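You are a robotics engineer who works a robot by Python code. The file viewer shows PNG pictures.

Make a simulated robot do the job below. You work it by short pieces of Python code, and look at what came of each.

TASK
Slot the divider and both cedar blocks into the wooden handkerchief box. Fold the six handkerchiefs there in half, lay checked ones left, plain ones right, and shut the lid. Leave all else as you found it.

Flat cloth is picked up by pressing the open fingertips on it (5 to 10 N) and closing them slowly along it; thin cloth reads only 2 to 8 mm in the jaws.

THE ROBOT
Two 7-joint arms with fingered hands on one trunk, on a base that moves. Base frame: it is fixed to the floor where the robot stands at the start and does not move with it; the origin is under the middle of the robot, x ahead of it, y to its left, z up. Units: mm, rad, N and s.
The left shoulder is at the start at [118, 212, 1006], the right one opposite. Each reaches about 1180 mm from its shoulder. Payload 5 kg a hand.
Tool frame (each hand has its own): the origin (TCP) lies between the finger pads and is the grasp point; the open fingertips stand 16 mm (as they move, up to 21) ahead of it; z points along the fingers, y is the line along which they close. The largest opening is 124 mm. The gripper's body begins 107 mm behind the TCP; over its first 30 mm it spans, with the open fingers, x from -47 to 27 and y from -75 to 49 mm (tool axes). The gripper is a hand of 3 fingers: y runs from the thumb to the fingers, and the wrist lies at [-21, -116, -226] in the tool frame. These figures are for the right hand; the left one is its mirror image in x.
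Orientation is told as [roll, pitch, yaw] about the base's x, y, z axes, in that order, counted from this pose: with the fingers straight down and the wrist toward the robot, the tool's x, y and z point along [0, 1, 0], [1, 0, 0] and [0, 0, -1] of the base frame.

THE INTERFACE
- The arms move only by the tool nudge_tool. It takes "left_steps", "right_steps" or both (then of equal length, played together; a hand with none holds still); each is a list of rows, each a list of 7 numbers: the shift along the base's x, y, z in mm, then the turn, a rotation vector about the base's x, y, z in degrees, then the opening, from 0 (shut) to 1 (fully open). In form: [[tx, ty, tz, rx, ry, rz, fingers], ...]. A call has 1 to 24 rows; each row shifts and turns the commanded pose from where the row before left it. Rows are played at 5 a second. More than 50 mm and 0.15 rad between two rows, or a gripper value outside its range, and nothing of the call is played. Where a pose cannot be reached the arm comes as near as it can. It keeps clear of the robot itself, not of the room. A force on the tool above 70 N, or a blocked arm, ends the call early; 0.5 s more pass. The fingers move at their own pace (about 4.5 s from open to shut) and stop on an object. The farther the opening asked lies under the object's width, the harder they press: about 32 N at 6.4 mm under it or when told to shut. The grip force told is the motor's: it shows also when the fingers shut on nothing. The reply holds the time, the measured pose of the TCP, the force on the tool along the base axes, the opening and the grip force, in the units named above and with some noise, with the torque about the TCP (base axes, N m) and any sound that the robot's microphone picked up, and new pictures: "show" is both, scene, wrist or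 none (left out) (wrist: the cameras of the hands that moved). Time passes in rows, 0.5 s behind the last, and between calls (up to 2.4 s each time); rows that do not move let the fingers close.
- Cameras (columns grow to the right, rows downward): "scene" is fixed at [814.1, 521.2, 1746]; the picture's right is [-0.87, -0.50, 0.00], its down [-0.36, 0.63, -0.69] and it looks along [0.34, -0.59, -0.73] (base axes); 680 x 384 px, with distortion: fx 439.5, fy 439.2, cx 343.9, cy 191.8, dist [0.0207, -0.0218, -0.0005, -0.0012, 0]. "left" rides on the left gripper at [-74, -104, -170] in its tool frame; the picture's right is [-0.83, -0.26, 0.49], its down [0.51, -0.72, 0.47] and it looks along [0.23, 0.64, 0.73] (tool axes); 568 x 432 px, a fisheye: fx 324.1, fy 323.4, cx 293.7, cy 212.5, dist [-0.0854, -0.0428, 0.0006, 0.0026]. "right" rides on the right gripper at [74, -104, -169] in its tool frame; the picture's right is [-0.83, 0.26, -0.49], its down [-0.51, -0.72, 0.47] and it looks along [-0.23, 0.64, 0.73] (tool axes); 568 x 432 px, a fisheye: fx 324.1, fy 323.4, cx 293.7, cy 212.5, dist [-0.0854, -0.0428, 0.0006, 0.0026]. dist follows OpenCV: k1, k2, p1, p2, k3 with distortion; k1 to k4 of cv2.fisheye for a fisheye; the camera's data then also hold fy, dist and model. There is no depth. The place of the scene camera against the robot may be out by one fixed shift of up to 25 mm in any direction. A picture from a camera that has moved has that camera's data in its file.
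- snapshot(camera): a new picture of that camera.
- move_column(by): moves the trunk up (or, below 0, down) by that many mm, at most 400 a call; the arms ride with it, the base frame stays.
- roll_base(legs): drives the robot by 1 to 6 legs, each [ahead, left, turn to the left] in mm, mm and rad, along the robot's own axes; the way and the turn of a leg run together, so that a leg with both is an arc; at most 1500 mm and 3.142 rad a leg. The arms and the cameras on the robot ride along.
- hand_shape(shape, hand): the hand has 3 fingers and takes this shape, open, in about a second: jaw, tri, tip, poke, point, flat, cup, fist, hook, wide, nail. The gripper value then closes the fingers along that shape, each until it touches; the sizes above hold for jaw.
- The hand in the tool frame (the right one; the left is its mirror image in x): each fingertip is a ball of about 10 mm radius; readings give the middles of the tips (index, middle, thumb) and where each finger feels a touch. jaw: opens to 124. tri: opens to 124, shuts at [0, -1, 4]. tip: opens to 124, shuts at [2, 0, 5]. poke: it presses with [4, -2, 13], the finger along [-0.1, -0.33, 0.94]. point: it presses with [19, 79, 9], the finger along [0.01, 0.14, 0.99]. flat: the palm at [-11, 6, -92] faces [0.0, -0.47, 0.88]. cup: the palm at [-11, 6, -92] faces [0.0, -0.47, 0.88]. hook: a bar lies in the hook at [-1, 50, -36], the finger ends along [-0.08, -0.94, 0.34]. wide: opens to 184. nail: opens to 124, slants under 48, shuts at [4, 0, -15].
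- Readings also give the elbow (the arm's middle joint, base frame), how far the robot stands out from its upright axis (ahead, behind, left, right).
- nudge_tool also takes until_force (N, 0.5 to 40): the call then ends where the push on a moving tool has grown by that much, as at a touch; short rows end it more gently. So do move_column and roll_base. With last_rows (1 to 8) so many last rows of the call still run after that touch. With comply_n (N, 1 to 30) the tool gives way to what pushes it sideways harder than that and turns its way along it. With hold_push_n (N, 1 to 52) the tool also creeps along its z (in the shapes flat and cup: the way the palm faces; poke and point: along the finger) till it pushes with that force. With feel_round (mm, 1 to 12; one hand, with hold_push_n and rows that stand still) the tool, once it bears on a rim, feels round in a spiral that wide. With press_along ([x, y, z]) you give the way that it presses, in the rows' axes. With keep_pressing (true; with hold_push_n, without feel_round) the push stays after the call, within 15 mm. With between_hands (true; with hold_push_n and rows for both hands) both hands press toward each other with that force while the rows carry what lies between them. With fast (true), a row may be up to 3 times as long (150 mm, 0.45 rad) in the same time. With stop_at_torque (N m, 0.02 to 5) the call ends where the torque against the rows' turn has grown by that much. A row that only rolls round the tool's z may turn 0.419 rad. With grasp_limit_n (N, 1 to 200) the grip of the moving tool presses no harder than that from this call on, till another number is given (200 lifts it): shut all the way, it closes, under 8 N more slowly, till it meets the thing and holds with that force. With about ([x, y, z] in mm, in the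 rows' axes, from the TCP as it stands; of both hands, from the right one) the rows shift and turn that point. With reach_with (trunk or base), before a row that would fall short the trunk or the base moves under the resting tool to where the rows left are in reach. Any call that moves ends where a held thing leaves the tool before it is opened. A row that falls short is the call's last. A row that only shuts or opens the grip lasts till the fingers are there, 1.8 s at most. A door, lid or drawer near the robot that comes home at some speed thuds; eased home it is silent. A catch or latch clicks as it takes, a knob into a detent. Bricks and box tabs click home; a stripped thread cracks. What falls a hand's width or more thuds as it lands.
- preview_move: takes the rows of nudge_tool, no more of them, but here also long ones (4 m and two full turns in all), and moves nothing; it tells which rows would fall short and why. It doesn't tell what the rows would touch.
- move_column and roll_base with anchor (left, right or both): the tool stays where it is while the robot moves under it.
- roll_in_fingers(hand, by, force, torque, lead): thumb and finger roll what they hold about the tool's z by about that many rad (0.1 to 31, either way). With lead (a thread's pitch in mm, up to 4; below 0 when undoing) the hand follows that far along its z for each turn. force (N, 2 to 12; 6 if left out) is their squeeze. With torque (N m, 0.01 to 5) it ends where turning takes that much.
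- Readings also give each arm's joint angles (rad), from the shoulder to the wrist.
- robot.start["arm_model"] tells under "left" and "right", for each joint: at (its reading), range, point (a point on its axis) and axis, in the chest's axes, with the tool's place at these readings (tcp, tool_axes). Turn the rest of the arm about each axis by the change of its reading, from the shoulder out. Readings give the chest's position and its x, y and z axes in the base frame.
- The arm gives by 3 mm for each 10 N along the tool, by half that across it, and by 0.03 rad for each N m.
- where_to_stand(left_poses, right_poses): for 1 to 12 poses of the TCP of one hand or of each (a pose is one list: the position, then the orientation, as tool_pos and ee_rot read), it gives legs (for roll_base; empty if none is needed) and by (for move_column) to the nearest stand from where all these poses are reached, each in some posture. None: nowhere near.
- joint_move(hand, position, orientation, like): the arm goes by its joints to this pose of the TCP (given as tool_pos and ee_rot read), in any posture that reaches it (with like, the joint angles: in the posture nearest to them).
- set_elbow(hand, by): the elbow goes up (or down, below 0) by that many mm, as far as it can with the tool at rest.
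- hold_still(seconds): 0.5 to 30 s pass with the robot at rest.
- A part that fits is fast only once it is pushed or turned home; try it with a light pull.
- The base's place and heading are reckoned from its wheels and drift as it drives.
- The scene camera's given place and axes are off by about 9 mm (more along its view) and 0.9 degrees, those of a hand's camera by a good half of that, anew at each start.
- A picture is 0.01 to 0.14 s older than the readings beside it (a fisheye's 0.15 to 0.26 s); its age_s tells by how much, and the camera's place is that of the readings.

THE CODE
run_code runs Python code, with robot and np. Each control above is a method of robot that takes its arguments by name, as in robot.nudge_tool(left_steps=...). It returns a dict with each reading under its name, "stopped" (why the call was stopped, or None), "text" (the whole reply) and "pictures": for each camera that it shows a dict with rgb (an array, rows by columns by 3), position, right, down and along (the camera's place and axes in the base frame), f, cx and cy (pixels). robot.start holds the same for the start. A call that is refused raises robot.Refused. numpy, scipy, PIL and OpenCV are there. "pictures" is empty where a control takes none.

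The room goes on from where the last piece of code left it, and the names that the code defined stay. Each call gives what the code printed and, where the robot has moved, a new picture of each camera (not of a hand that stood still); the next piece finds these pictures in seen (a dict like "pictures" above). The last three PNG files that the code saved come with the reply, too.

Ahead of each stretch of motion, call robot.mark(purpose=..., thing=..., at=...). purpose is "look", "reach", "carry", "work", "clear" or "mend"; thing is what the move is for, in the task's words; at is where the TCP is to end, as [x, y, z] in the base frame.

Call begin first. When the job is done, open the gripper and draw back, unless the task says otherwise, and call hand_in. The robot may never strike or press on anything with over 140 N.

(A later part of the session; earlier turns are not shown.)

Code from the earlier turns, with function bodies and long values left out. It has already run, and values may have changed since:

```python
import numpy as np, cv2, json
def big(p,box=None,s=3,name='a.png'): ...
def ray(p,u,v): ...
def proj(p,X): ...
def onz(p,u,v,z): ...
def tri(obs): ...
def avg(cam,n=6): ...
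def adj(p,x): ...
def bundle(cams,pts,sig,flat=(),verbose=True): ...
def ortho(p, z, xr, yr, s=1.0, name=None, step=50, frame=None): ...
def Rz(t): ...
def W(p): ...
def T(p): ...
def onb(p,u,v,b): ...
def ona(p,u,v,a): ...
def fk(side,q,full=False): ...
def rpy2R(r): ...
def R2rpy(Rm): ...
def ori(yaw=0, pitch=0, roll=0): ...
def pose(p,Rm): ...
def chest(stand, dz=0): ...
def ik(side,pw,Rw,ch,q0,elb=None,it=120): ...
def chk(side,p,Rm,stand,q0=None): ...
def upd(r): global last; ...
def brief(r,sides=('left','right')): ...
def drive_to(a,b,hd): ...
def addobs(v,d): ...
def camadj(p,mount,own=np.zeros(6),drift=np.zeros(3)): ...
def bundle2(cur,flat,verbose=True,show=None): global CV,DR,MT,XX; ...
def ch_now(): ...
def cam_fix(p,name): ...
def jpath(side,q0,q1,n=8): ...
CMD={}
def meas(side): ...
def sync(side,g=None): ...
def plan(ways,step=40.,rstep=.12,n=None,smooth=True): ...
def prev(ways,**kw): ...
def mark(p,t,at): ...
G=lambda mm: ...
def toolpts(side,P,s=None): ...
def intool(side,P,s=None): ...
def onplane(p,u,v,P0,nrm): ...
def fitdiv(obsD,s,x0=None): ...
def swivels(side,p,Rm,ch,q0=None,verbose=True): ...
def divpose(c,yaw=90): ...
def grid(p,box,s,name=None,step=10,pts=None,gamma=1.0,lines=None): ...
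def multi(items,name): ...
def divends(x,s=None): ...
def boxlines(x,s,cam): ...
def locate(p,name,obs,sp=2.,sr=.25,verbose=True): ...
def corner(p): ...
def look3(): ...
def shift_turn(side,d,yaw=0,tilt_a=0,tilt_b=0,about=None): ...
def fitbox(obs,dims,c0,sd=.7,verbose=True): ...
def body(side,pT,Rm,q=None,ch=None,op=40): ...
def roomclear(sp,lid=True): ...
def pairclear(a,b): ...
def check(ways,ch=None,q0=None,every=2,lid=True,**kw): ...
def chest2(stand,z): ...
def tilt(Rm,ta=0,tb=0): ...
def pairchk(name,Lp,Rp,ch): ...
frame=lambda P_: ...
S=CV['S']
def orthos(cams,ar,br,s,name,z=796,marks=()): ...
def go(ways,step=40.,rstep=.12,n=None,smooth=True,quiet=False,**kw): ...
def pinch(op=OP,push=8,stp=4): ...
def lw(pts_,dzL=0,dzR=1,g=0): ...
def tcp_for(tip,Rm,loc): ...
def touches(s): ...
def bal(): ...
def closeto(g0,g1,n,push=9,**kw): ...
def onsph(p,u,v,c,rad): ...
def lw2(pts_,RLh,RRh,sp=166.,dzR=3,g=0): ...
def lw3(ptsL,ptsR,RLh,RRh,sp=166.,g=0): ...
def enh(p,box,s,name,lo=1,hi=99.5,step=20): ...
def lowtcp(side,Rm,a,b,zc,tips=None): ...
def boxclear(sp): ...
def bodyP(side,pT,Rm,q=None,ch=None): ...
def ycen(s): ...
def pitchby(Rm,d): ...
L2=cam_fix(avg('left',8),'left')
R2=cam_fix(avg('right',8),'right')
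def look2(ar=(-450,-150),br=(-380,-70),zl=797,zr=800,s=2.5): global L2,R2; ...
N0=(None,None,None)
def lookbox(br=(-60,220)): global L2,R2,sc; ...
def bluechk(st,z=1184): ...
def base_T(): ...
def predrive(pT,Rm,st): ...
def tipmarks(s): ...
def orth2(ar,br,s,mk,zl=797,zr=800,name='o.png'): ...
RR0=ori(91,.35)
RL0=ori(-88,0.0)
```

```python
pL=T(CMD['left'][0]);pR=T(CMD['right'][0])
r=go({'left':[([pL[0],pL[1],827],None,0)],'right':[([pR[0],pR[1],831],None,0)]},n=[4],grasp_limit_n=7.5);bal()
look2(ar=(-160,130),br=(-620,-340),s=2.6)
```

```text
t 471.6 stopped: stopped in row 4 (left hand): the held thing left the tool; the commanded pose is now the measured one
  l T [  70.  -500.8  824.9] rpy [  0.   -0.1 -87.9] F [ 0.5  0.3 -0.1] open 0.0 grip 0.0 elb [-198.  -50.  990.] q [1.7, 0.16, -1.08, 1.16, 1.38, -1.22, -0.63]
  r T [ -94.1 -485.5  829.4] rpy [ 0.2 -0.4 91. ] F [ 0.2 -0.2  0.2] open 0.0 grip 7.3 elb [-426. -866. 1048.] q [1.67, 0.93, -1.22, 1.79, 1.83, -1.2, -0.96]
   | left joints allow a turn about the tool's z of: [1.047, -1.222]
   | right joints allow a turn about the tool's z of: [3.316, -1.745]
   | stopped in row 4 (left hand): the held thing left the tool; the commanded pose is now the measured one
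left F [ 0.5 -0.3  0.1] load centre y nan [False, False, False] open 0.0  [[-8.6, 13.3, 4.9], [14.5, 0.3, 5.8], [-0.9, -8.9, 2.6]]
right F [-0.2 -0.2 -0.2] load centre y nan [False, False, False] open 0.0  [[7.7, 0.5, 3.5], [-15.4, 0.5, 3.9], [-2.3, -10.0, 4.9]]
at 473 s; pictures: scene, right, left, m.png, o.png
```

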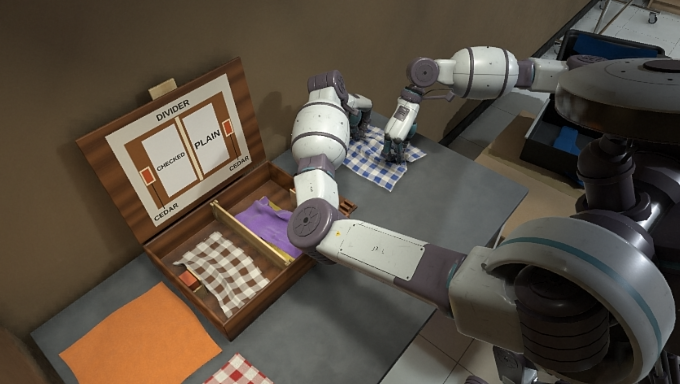

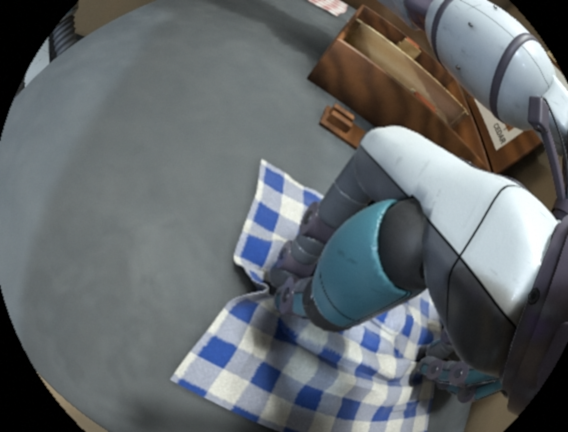

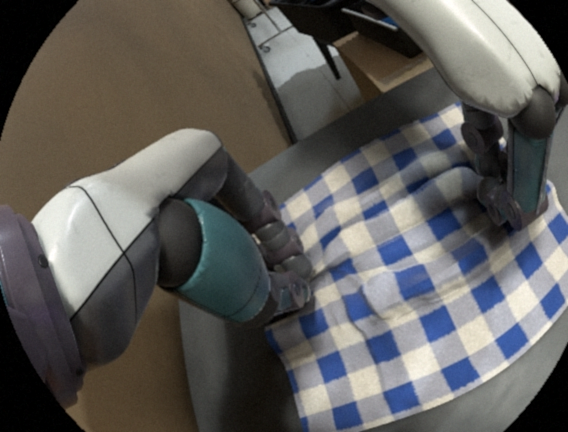

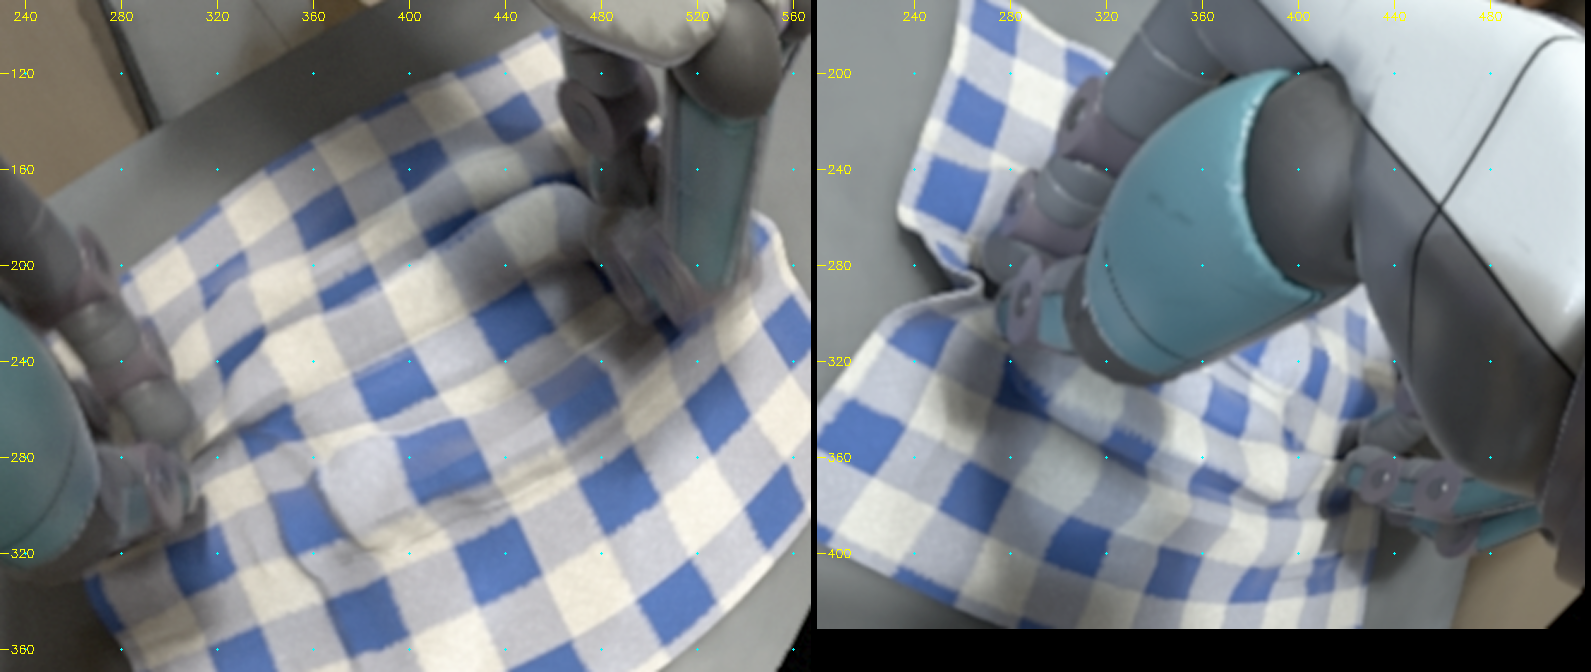

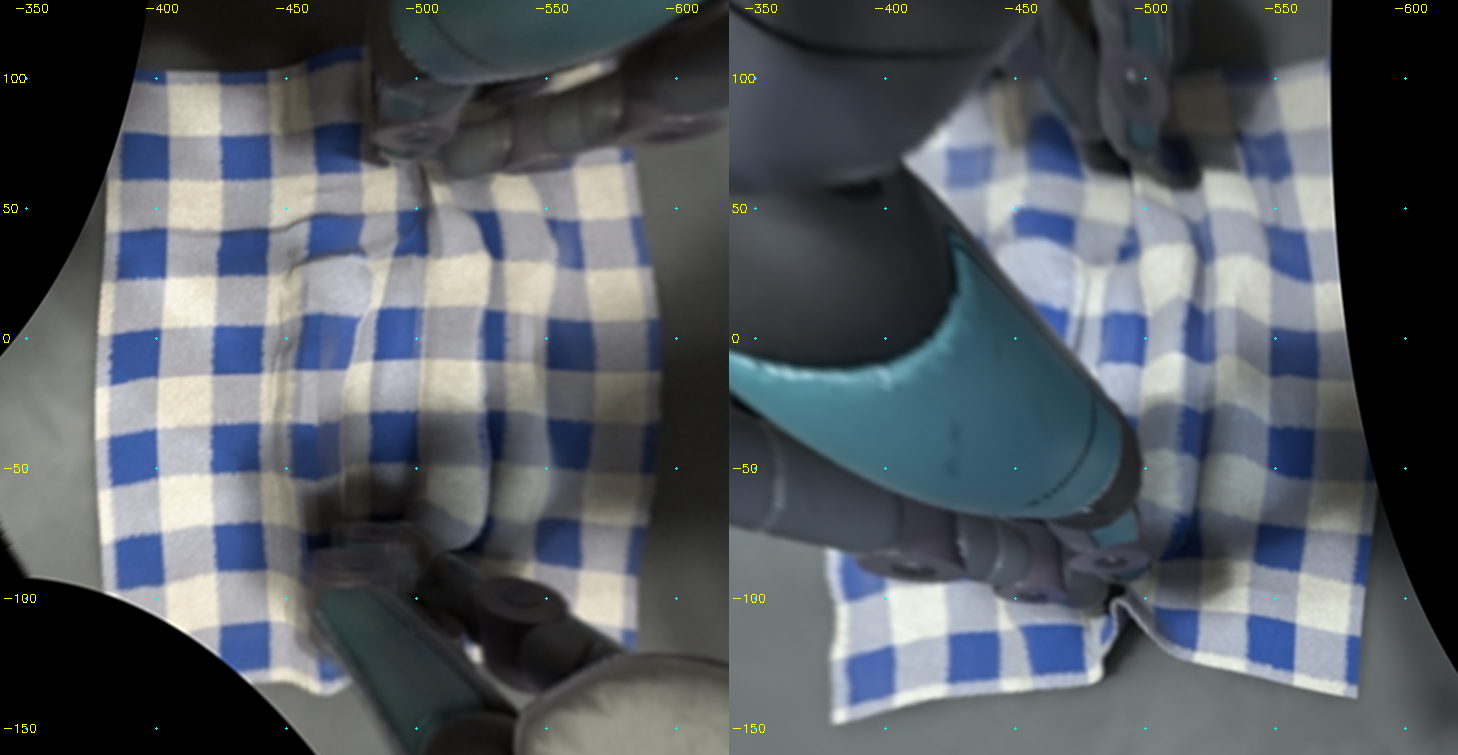

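```python
mark('mend','blue checked handkerchief',[92,-500,850])
sync('left',0);sync('right',0)
RL0=ori(-90,.2);RR0=ori(90,.3)
r=go({'left':[([70,-501,852],RL0,G(30)),([92,-500,862],RL0,G(30))],'right':[([-94,-487,856],RR0,G(30)),([-110,-490,866],RR0,G(30))]},n=[3,3]);
look2(ar=(-160,130),br=(-620,-340),s=2.6)
sc=dict(S,rgb=avg('scene',8)['rgb'])
multi([(L2,(250,90,568,400),2.5,dict(step=40,gamma=.8)),(R2,(190,170,480,432),2.8,dict(step=40,gamma=.8))],'m.png')
multi([(sc,(325,100,440,205),8,dict(step=10,gamma=.9))],'s.png')
```

```text
t 474.6 stopped: None
  l T [  92.2 -499.9  861.5] rpy [ -0.2  -0.2 -90. ] F [ 0.2  0.  -0.1] open 30.4 grip 0.0 elb [-188.  -67. 1016.] q [1.75, 0.13, -1.04, 1.07, 1.43, -1.28, -0.71]
  r T [-110.1 -490.2  865.8] rpy [ 0.2 -0.4 90. ] F [ 0.4 -0.2  0.5] open 30.7 grip 0.1 elb [-438. -878. 1061.] q [1.69, 0.97, -1.18, 1.85, 1.85, -1.23, -0.9]
   | left joints allow a turn about the tool's z of: [0.873, -3.142]
   | right joints allow a turn about the tool's z of: [3.316, -2.443]
at 475 s; pictures: scene, right, left, o.png, m.png, s.png
```

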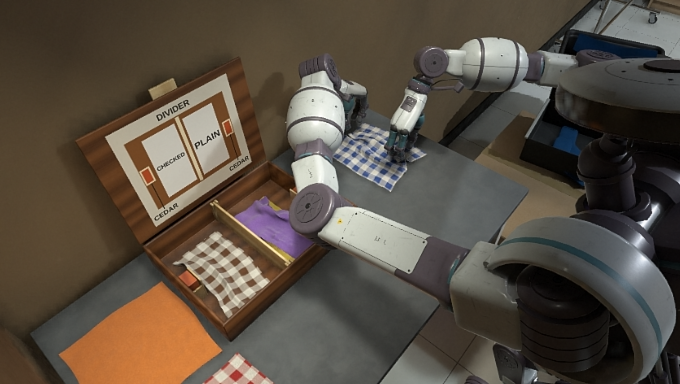

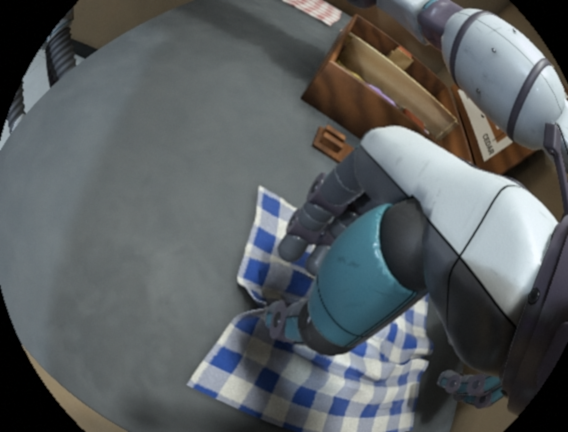

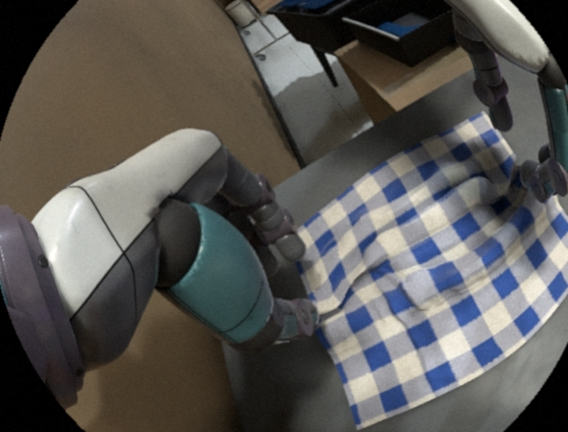

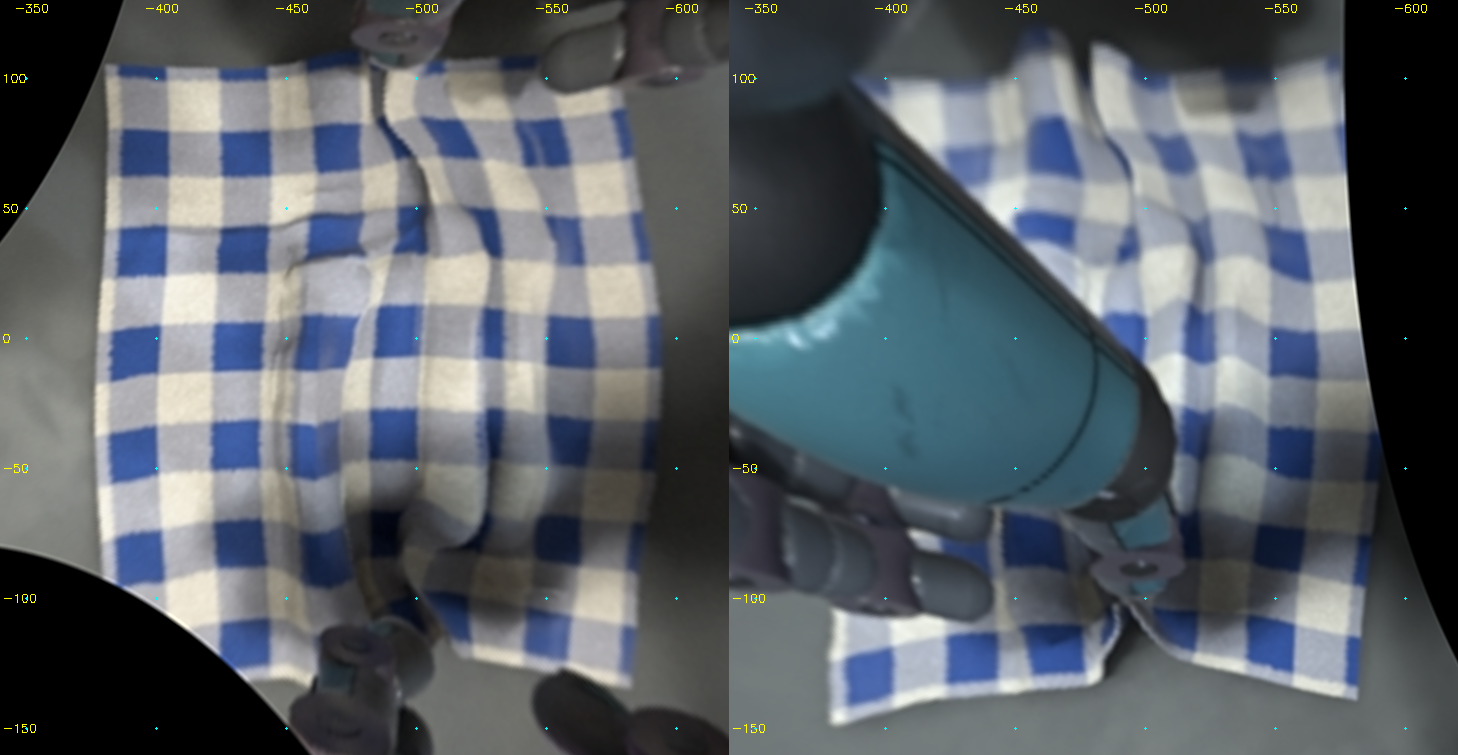

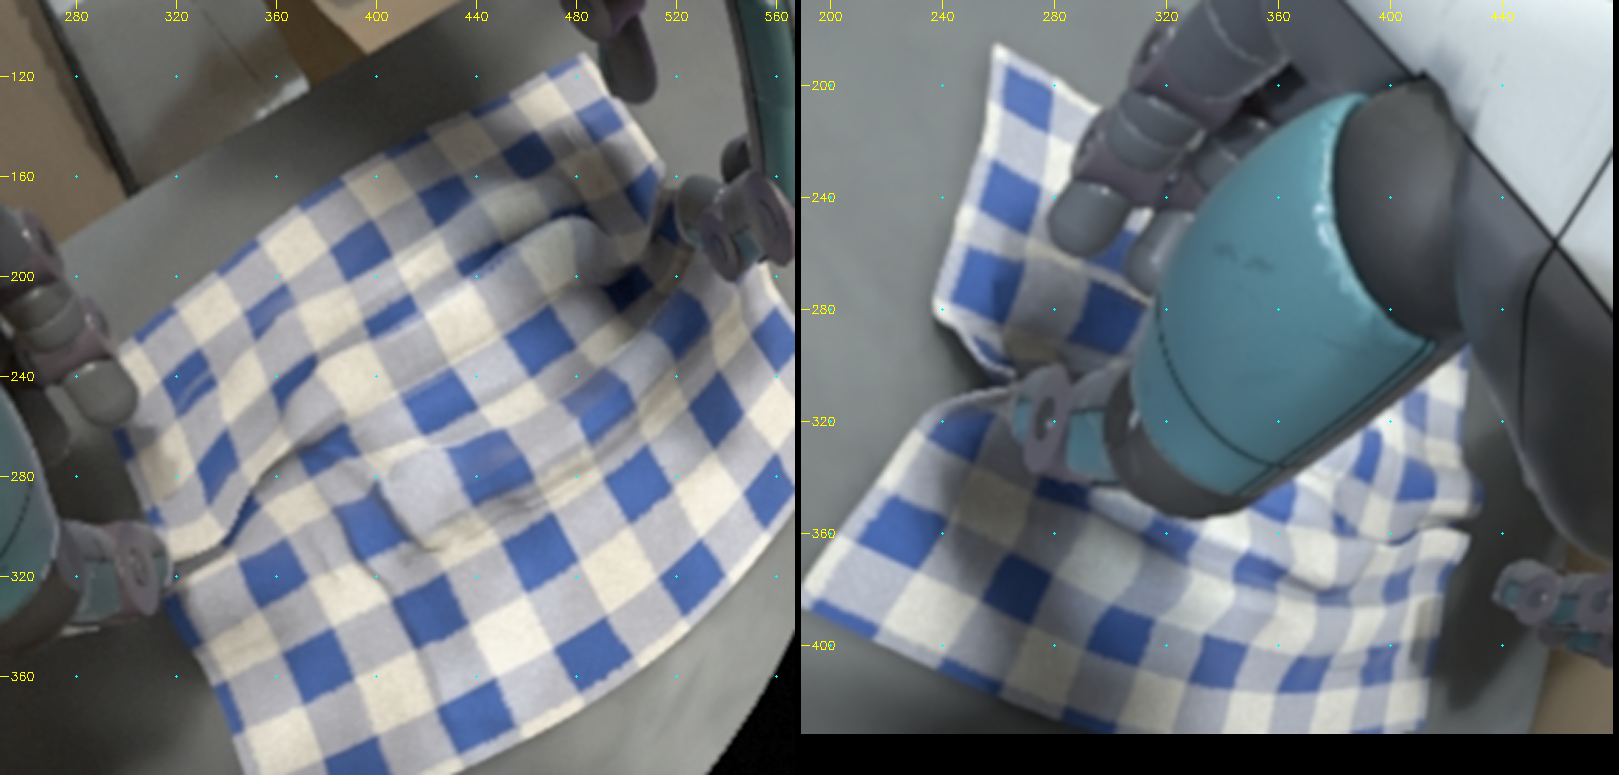

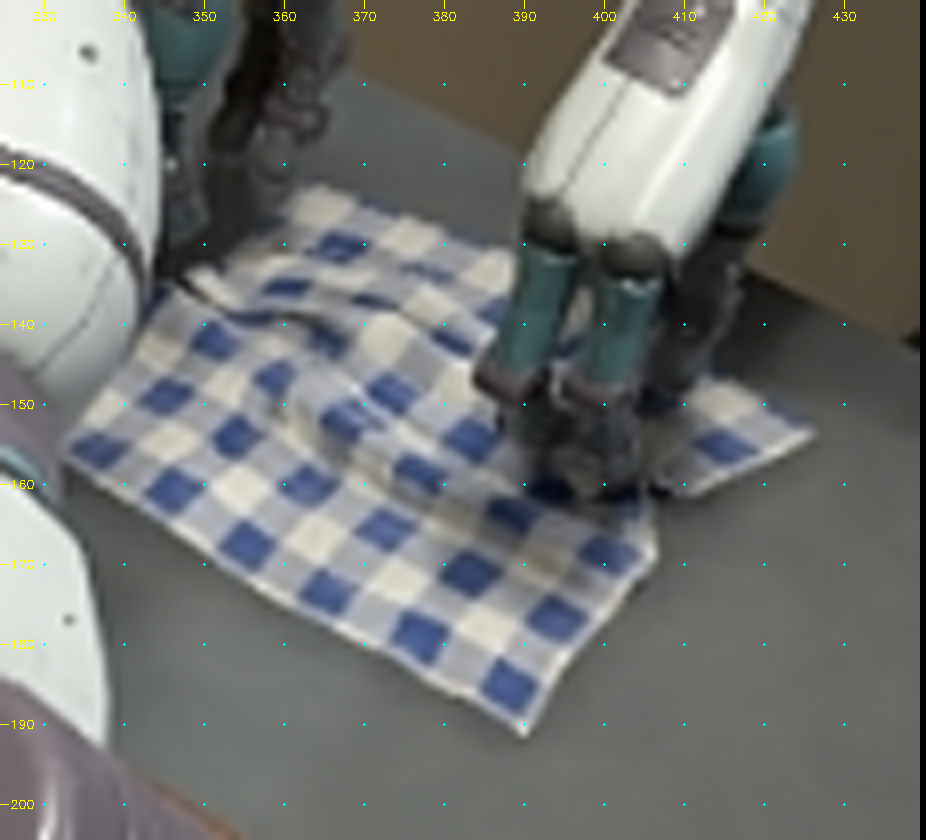

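```python
RLd=ori(-90,-10);RRd=ori(90,10)
mark('mend','blue checked handkerchief',[90,-613,816])
ways={'left':[([85,-552,840],RLd,G(8)),([85,-554,821],RLd,G(8))],'right':[([-101,-553,844],RRd,G(8)),([-101,-555,825],RRd,G(8))]}
r=go(ways,step=[14,7],quiet=True)
r=go({'left':[N0],'right':[N0]},n=[5],hold_push_n=6,press_along=[0,0,-1],grasp_limit_n=200);bal()
look2(ar=(-160,130),br=(-650,-370),s=2.6)
mk=tipmarks('left')+tipmarks('right');print(np.round(mk));orth2((-160,130),(-650,-370),2.6,mk)
```

```text
t 478.1 stopped: None
  l T [  84.7 -555.1  814.2] rpy [  0.1   9.9 -90.1] F [ 1.7 -0.5  5.2] open 6.7 grip 0.1 elb [-190. -150. 1044.] q [1.82, -0.04, -1.22, 0.85, 1.4, -1.26, -0.7]
  r T [-101.3 -555.3  818.5] rpy [ -0.2 -10.   90. ] F [ 0.7 -1.6  4.8] open 9.5 grip 0.0 elb [-481. -895. 1042.] q [1.55, 1.04, -1.13, 1.7, 2.05, -1.18, -1.23]
   | left_mean force: [0.83, -0.39, 2.41]
   | right_mean force: [0.27, -0.42, 1.3]
   | right_touch: [-, -, [4.8, -19.6, 15.3]]
   | left joints allow a turn about the tool's z of: [0.349, -2.094]
   | right joints allow a turn about the tool's z of: [3.665, -2.269]
left F [ 1.7 -0.4 -5.2] load centre y 19 [False, False, False] open 6.7  [[-7.6, 12.7, 5.4], [16.1, 13.8, 5.3], [0.8, -14.7, 3.9]]
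right F [-0.7 -0.7 -5. ] load centre y -12 [False, False, True] open 9.5  [[9.1, 13.5, 4.6], [-14.8, 13.7, 5.2], [-0.3, -15.5, 3.2]]
[[  73. -566.  796.]
 [  98. -566.  796.]
 [  81. -534.  802.]
 [-113. -537.  805.]
 [ -88. -537.  805.]
 [-105. -572.  799.]]
at 478 s; pictures: scene, right, left, m.png, o.png
```

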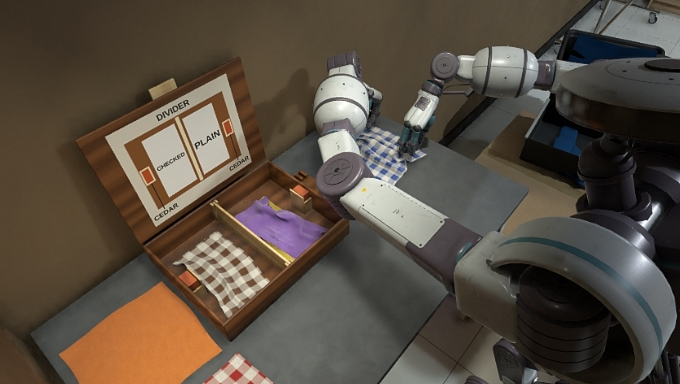

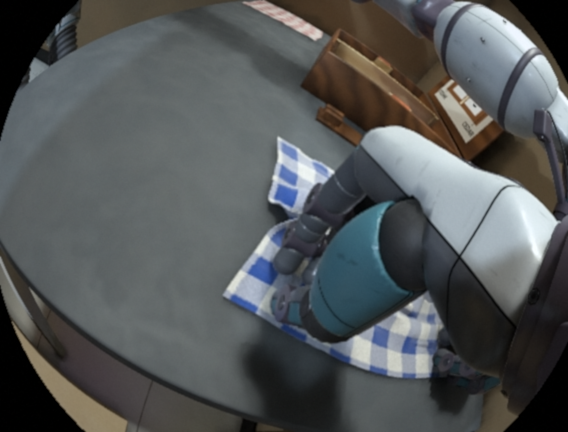

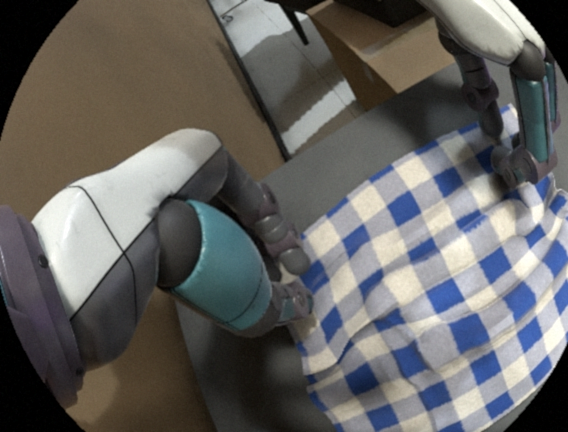

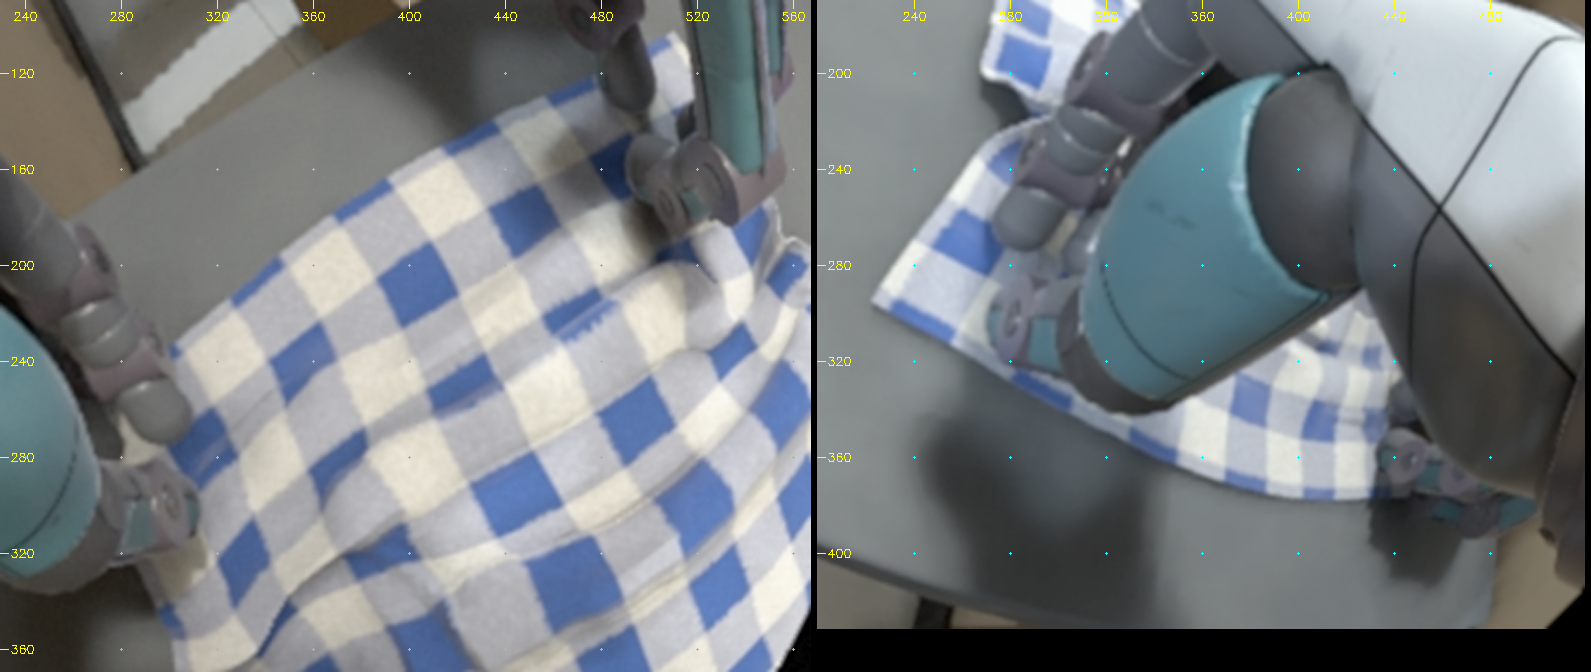

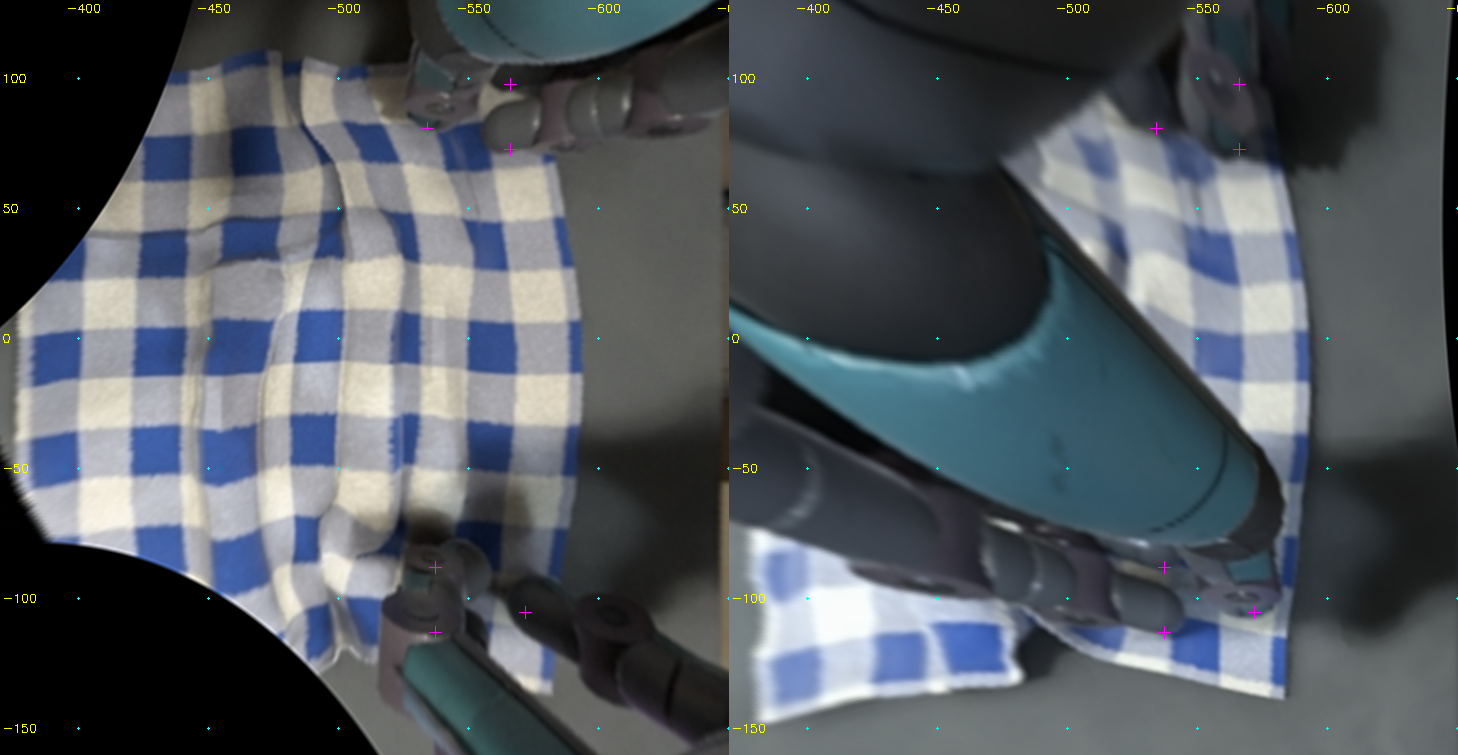

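```python
pL=T(CMD['left'][0]);pR=T(CMD['right'][0])
ways={'left':[(pL+[6,-66,0],None,None)],'right':[(pR+[-7,-64,0],None,None)]}
prev(ways,step=7)
r=go(ways,step=7,hold_push_n=6,press_along=[0,0,-1]);bal()
look2(ar=(-160,130),br=(-650,-370),s=2.6)
sc=dict(S,rgb=avg('scene',8)['rgb'])
multi([(L2,(250,90,568,432),2.3,dict(step=40,gamma=.8)),(sc,(325,100,450,205),7,dict(step=10,gamma=.9))],'m.png')
```

```text
10 rows; every row is in reach
left fingertips at the last pose, as now bent (base frame): [[1293.0, -566.0, 804.0], [1316.0, -573.0, 804.0], [1306.0, -542.0, 810.0]]
right fingertips at the last pose, as now bent (base frame): [[1101.0, -504.0, 814.0], [1124.0, -508.0, 814.0], [1104.0, -534.0, 811.0]]
t 480.6 stopped: None
  l T [  91.1 -618.9  814.5] rpy [ -0.1  10.  -90.3] F [-0.1  4.2  6.5] open 7.9 grip 0.2 elb [-212. -246. 1073.] q [1.87, -0.25, -1.18, 0.52, 1.4, -1.24, -0.82]
  r T [-108.6 -617.7  818.4] rpy [ -0.3 -10.1  90.1] F [2.  3.  7.4] open 9.4 grip 0.0 elb [-508. -908. 1049.] q [1.52, 1.11, -1.08, 1.65, 2.1, -1.25, -1.34]
   | right_touch: [-, -, [4.6, -19.9, 16.0]]
   | left joints allow a turn about the tool's z of: [0.0, -1.92]
   | right joints allow a turn about the tool's z of: [3.665, -2.094]
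left F [-0.1 -5.2 -5.7] load centre y 18 [False, False, False] open 7.9  [[-9.5, 14.5, 5.1], [16.1, 13.8, 5.3], [0.8, -14.7, 3.9]]
right F [-2.   4.3 -6.7] load centre y -22 [False, False, True] open 9.4  [[9.1, 13.5, 4.6], [-14.8, 13.7, 5.2], [0.1, -15.2, 3.5]]
at 481 s; pictures: scene, right, left, o.png, m.png
```

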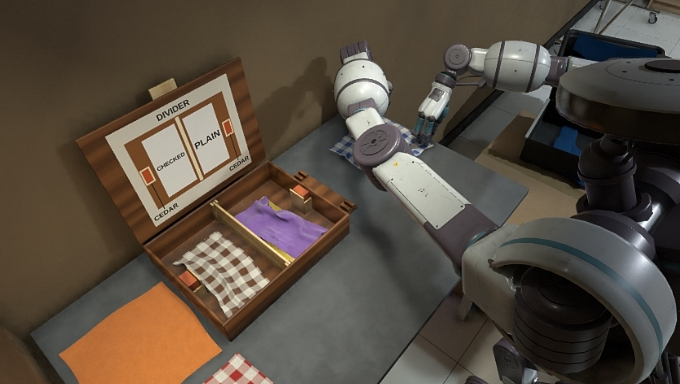

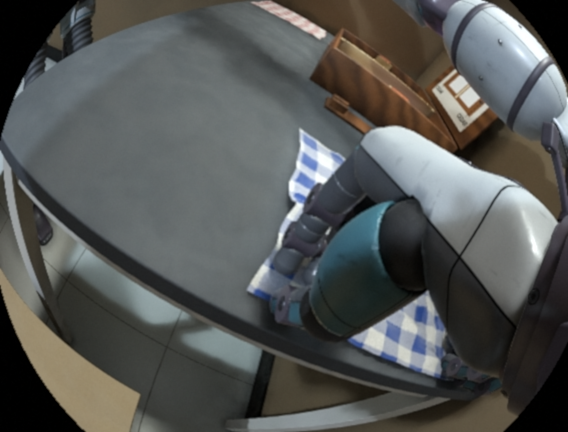

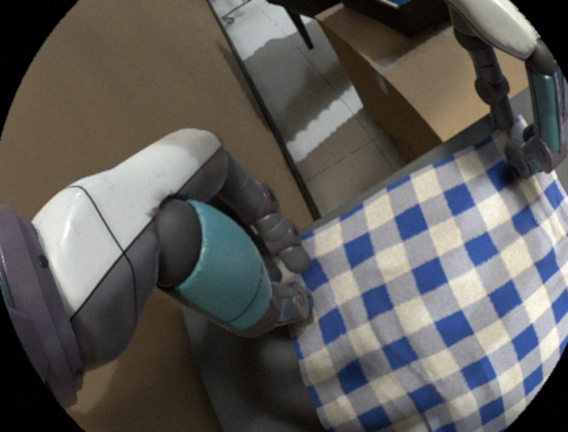

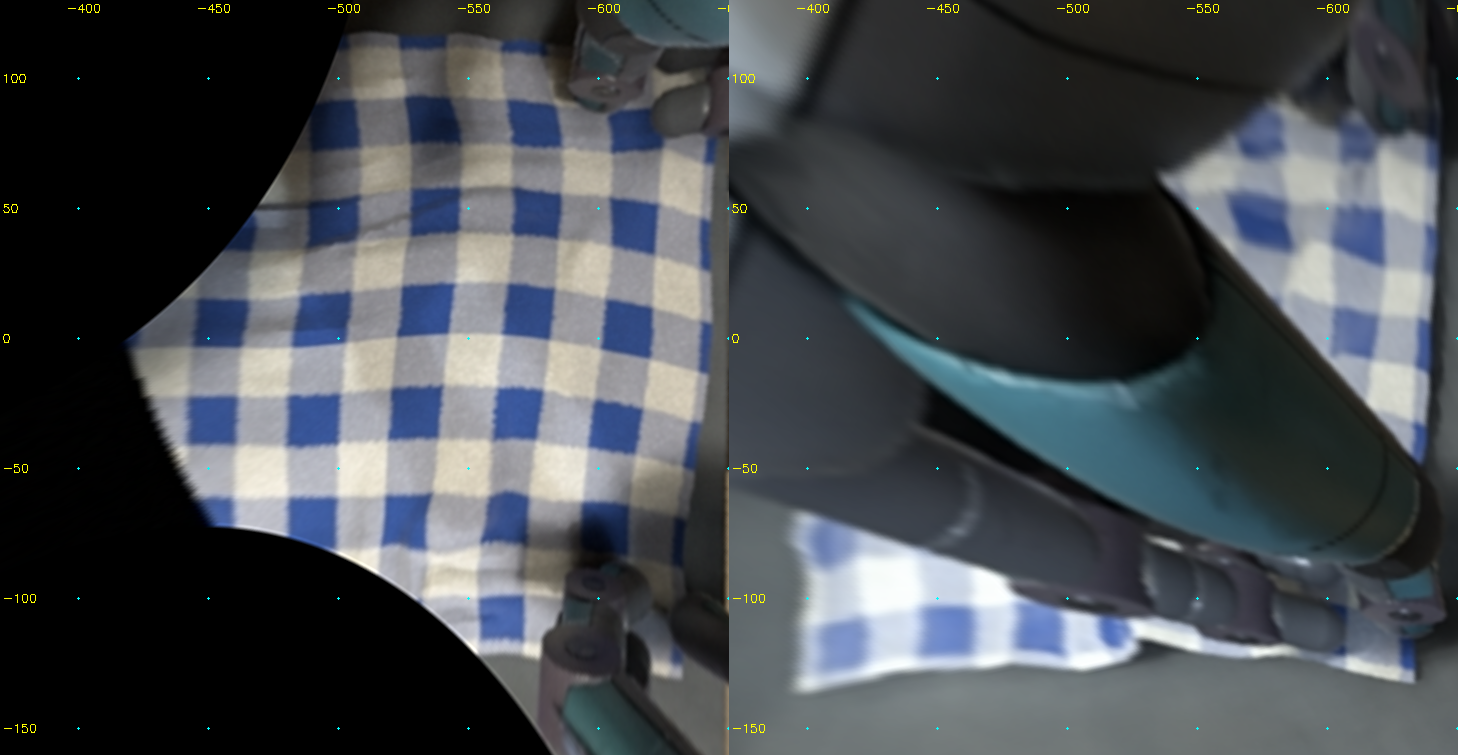

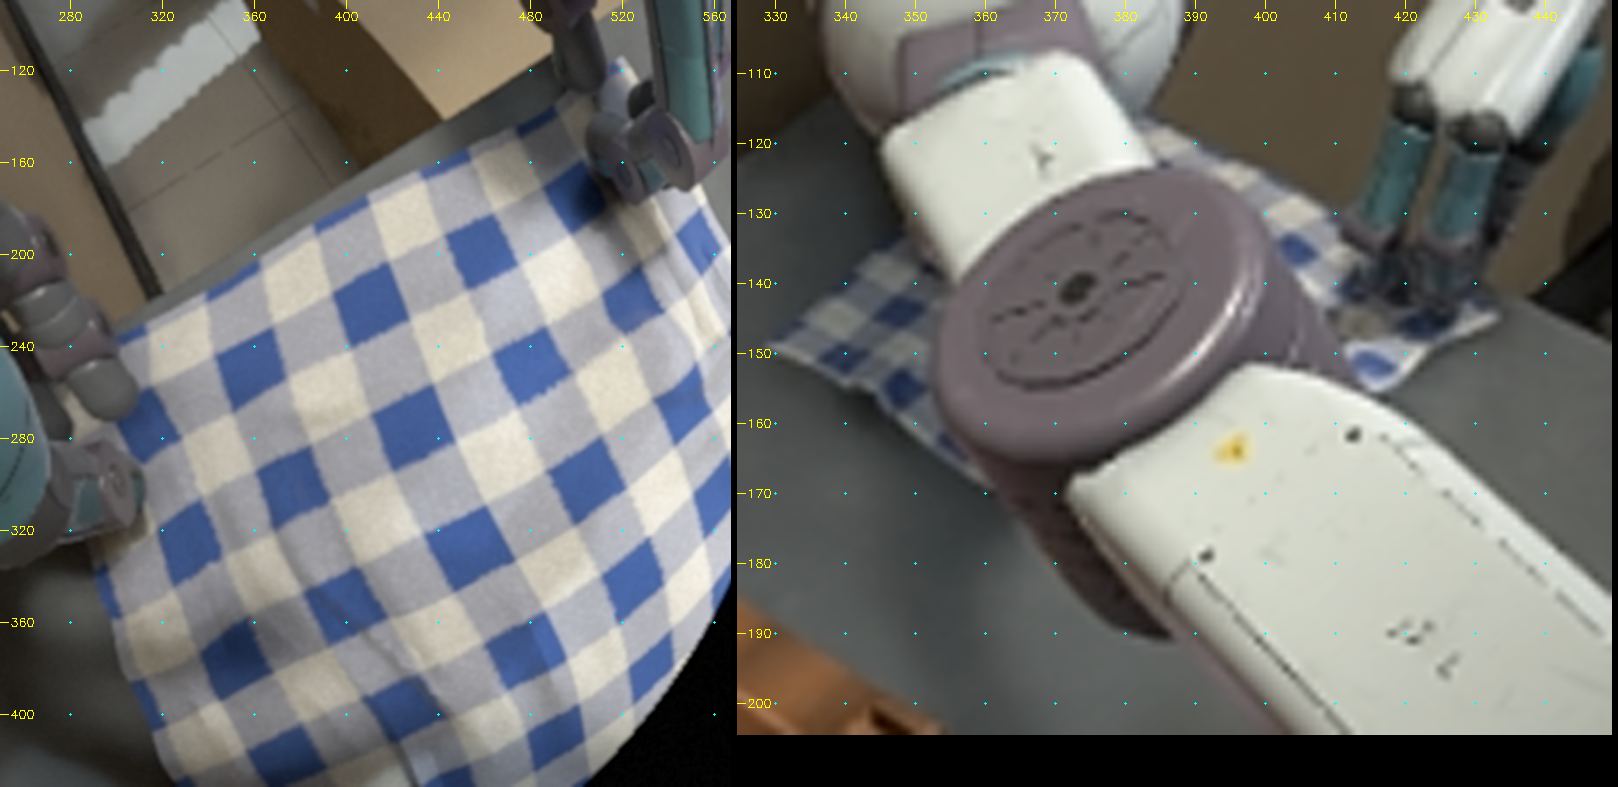

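```python
RLg=ori(-93,-3.3);RRg=ori(87,4)
mark('reach','blue checked handkerchief',[80,-538,814])
pL=T(CMD['left'][0]);pR=T(CMD['right'][0])
ways={'left':[(pL+[0,1,20],None,G(46)),([80,-548,840],RLg,G(46)),([80,-538,828],RLg,G(46))],'right':[(pR+[0,1,20],None,G(46)),([-90,-532,844],RRg,G(46)),([-90,-522,832],RRg,G(46))]}
r=go(ways,step=[10,20,8])
look2(ar=(-150,140),br=(-660,-380),s=2.6)
mk=tipmarks('left')+tipmarks('right');print(np.round(mk));orth2((-150,140),(-660,-380),2.6,mk)
```

```text
t 483.1 stopped: None
  l T [  80.3 -537.6  826.7] rpy [  0.2   3.4 -92.8] F [0.4 0.4 0.1] open 45.4 grip 0.0 elb [-174.  -93. 1071.] q [1.89, 0.08, -1.4, 0.98, 1.68, -1.11, -0.75]
  r T [ -90.6 -522.2  830.4] rpy [ 0.  -3.9 87.2] F [ 0.4 -0.2  0.6] open 45.7 grip 0.0 elb [-455. -882. 1042.] q [1.6, 0.99, -1.14, 1.76, 1.88, -1.18, -1.01]
   | left joints allow a turn about the tool's z of: [0.524, -1.222]
   | right joints allow a turn about the tool's z of: [3.491, -2.094]
[[  67. -569.  809.]
 [  92. -570.  809.]
 [  78. -499.  813.]
 [-101. -487.  817.]
 [ -76. -489.  817.]
 [ -96. -559.  812.]]
at 483 s; pictures: scene, right, left, m.png, o.png
```

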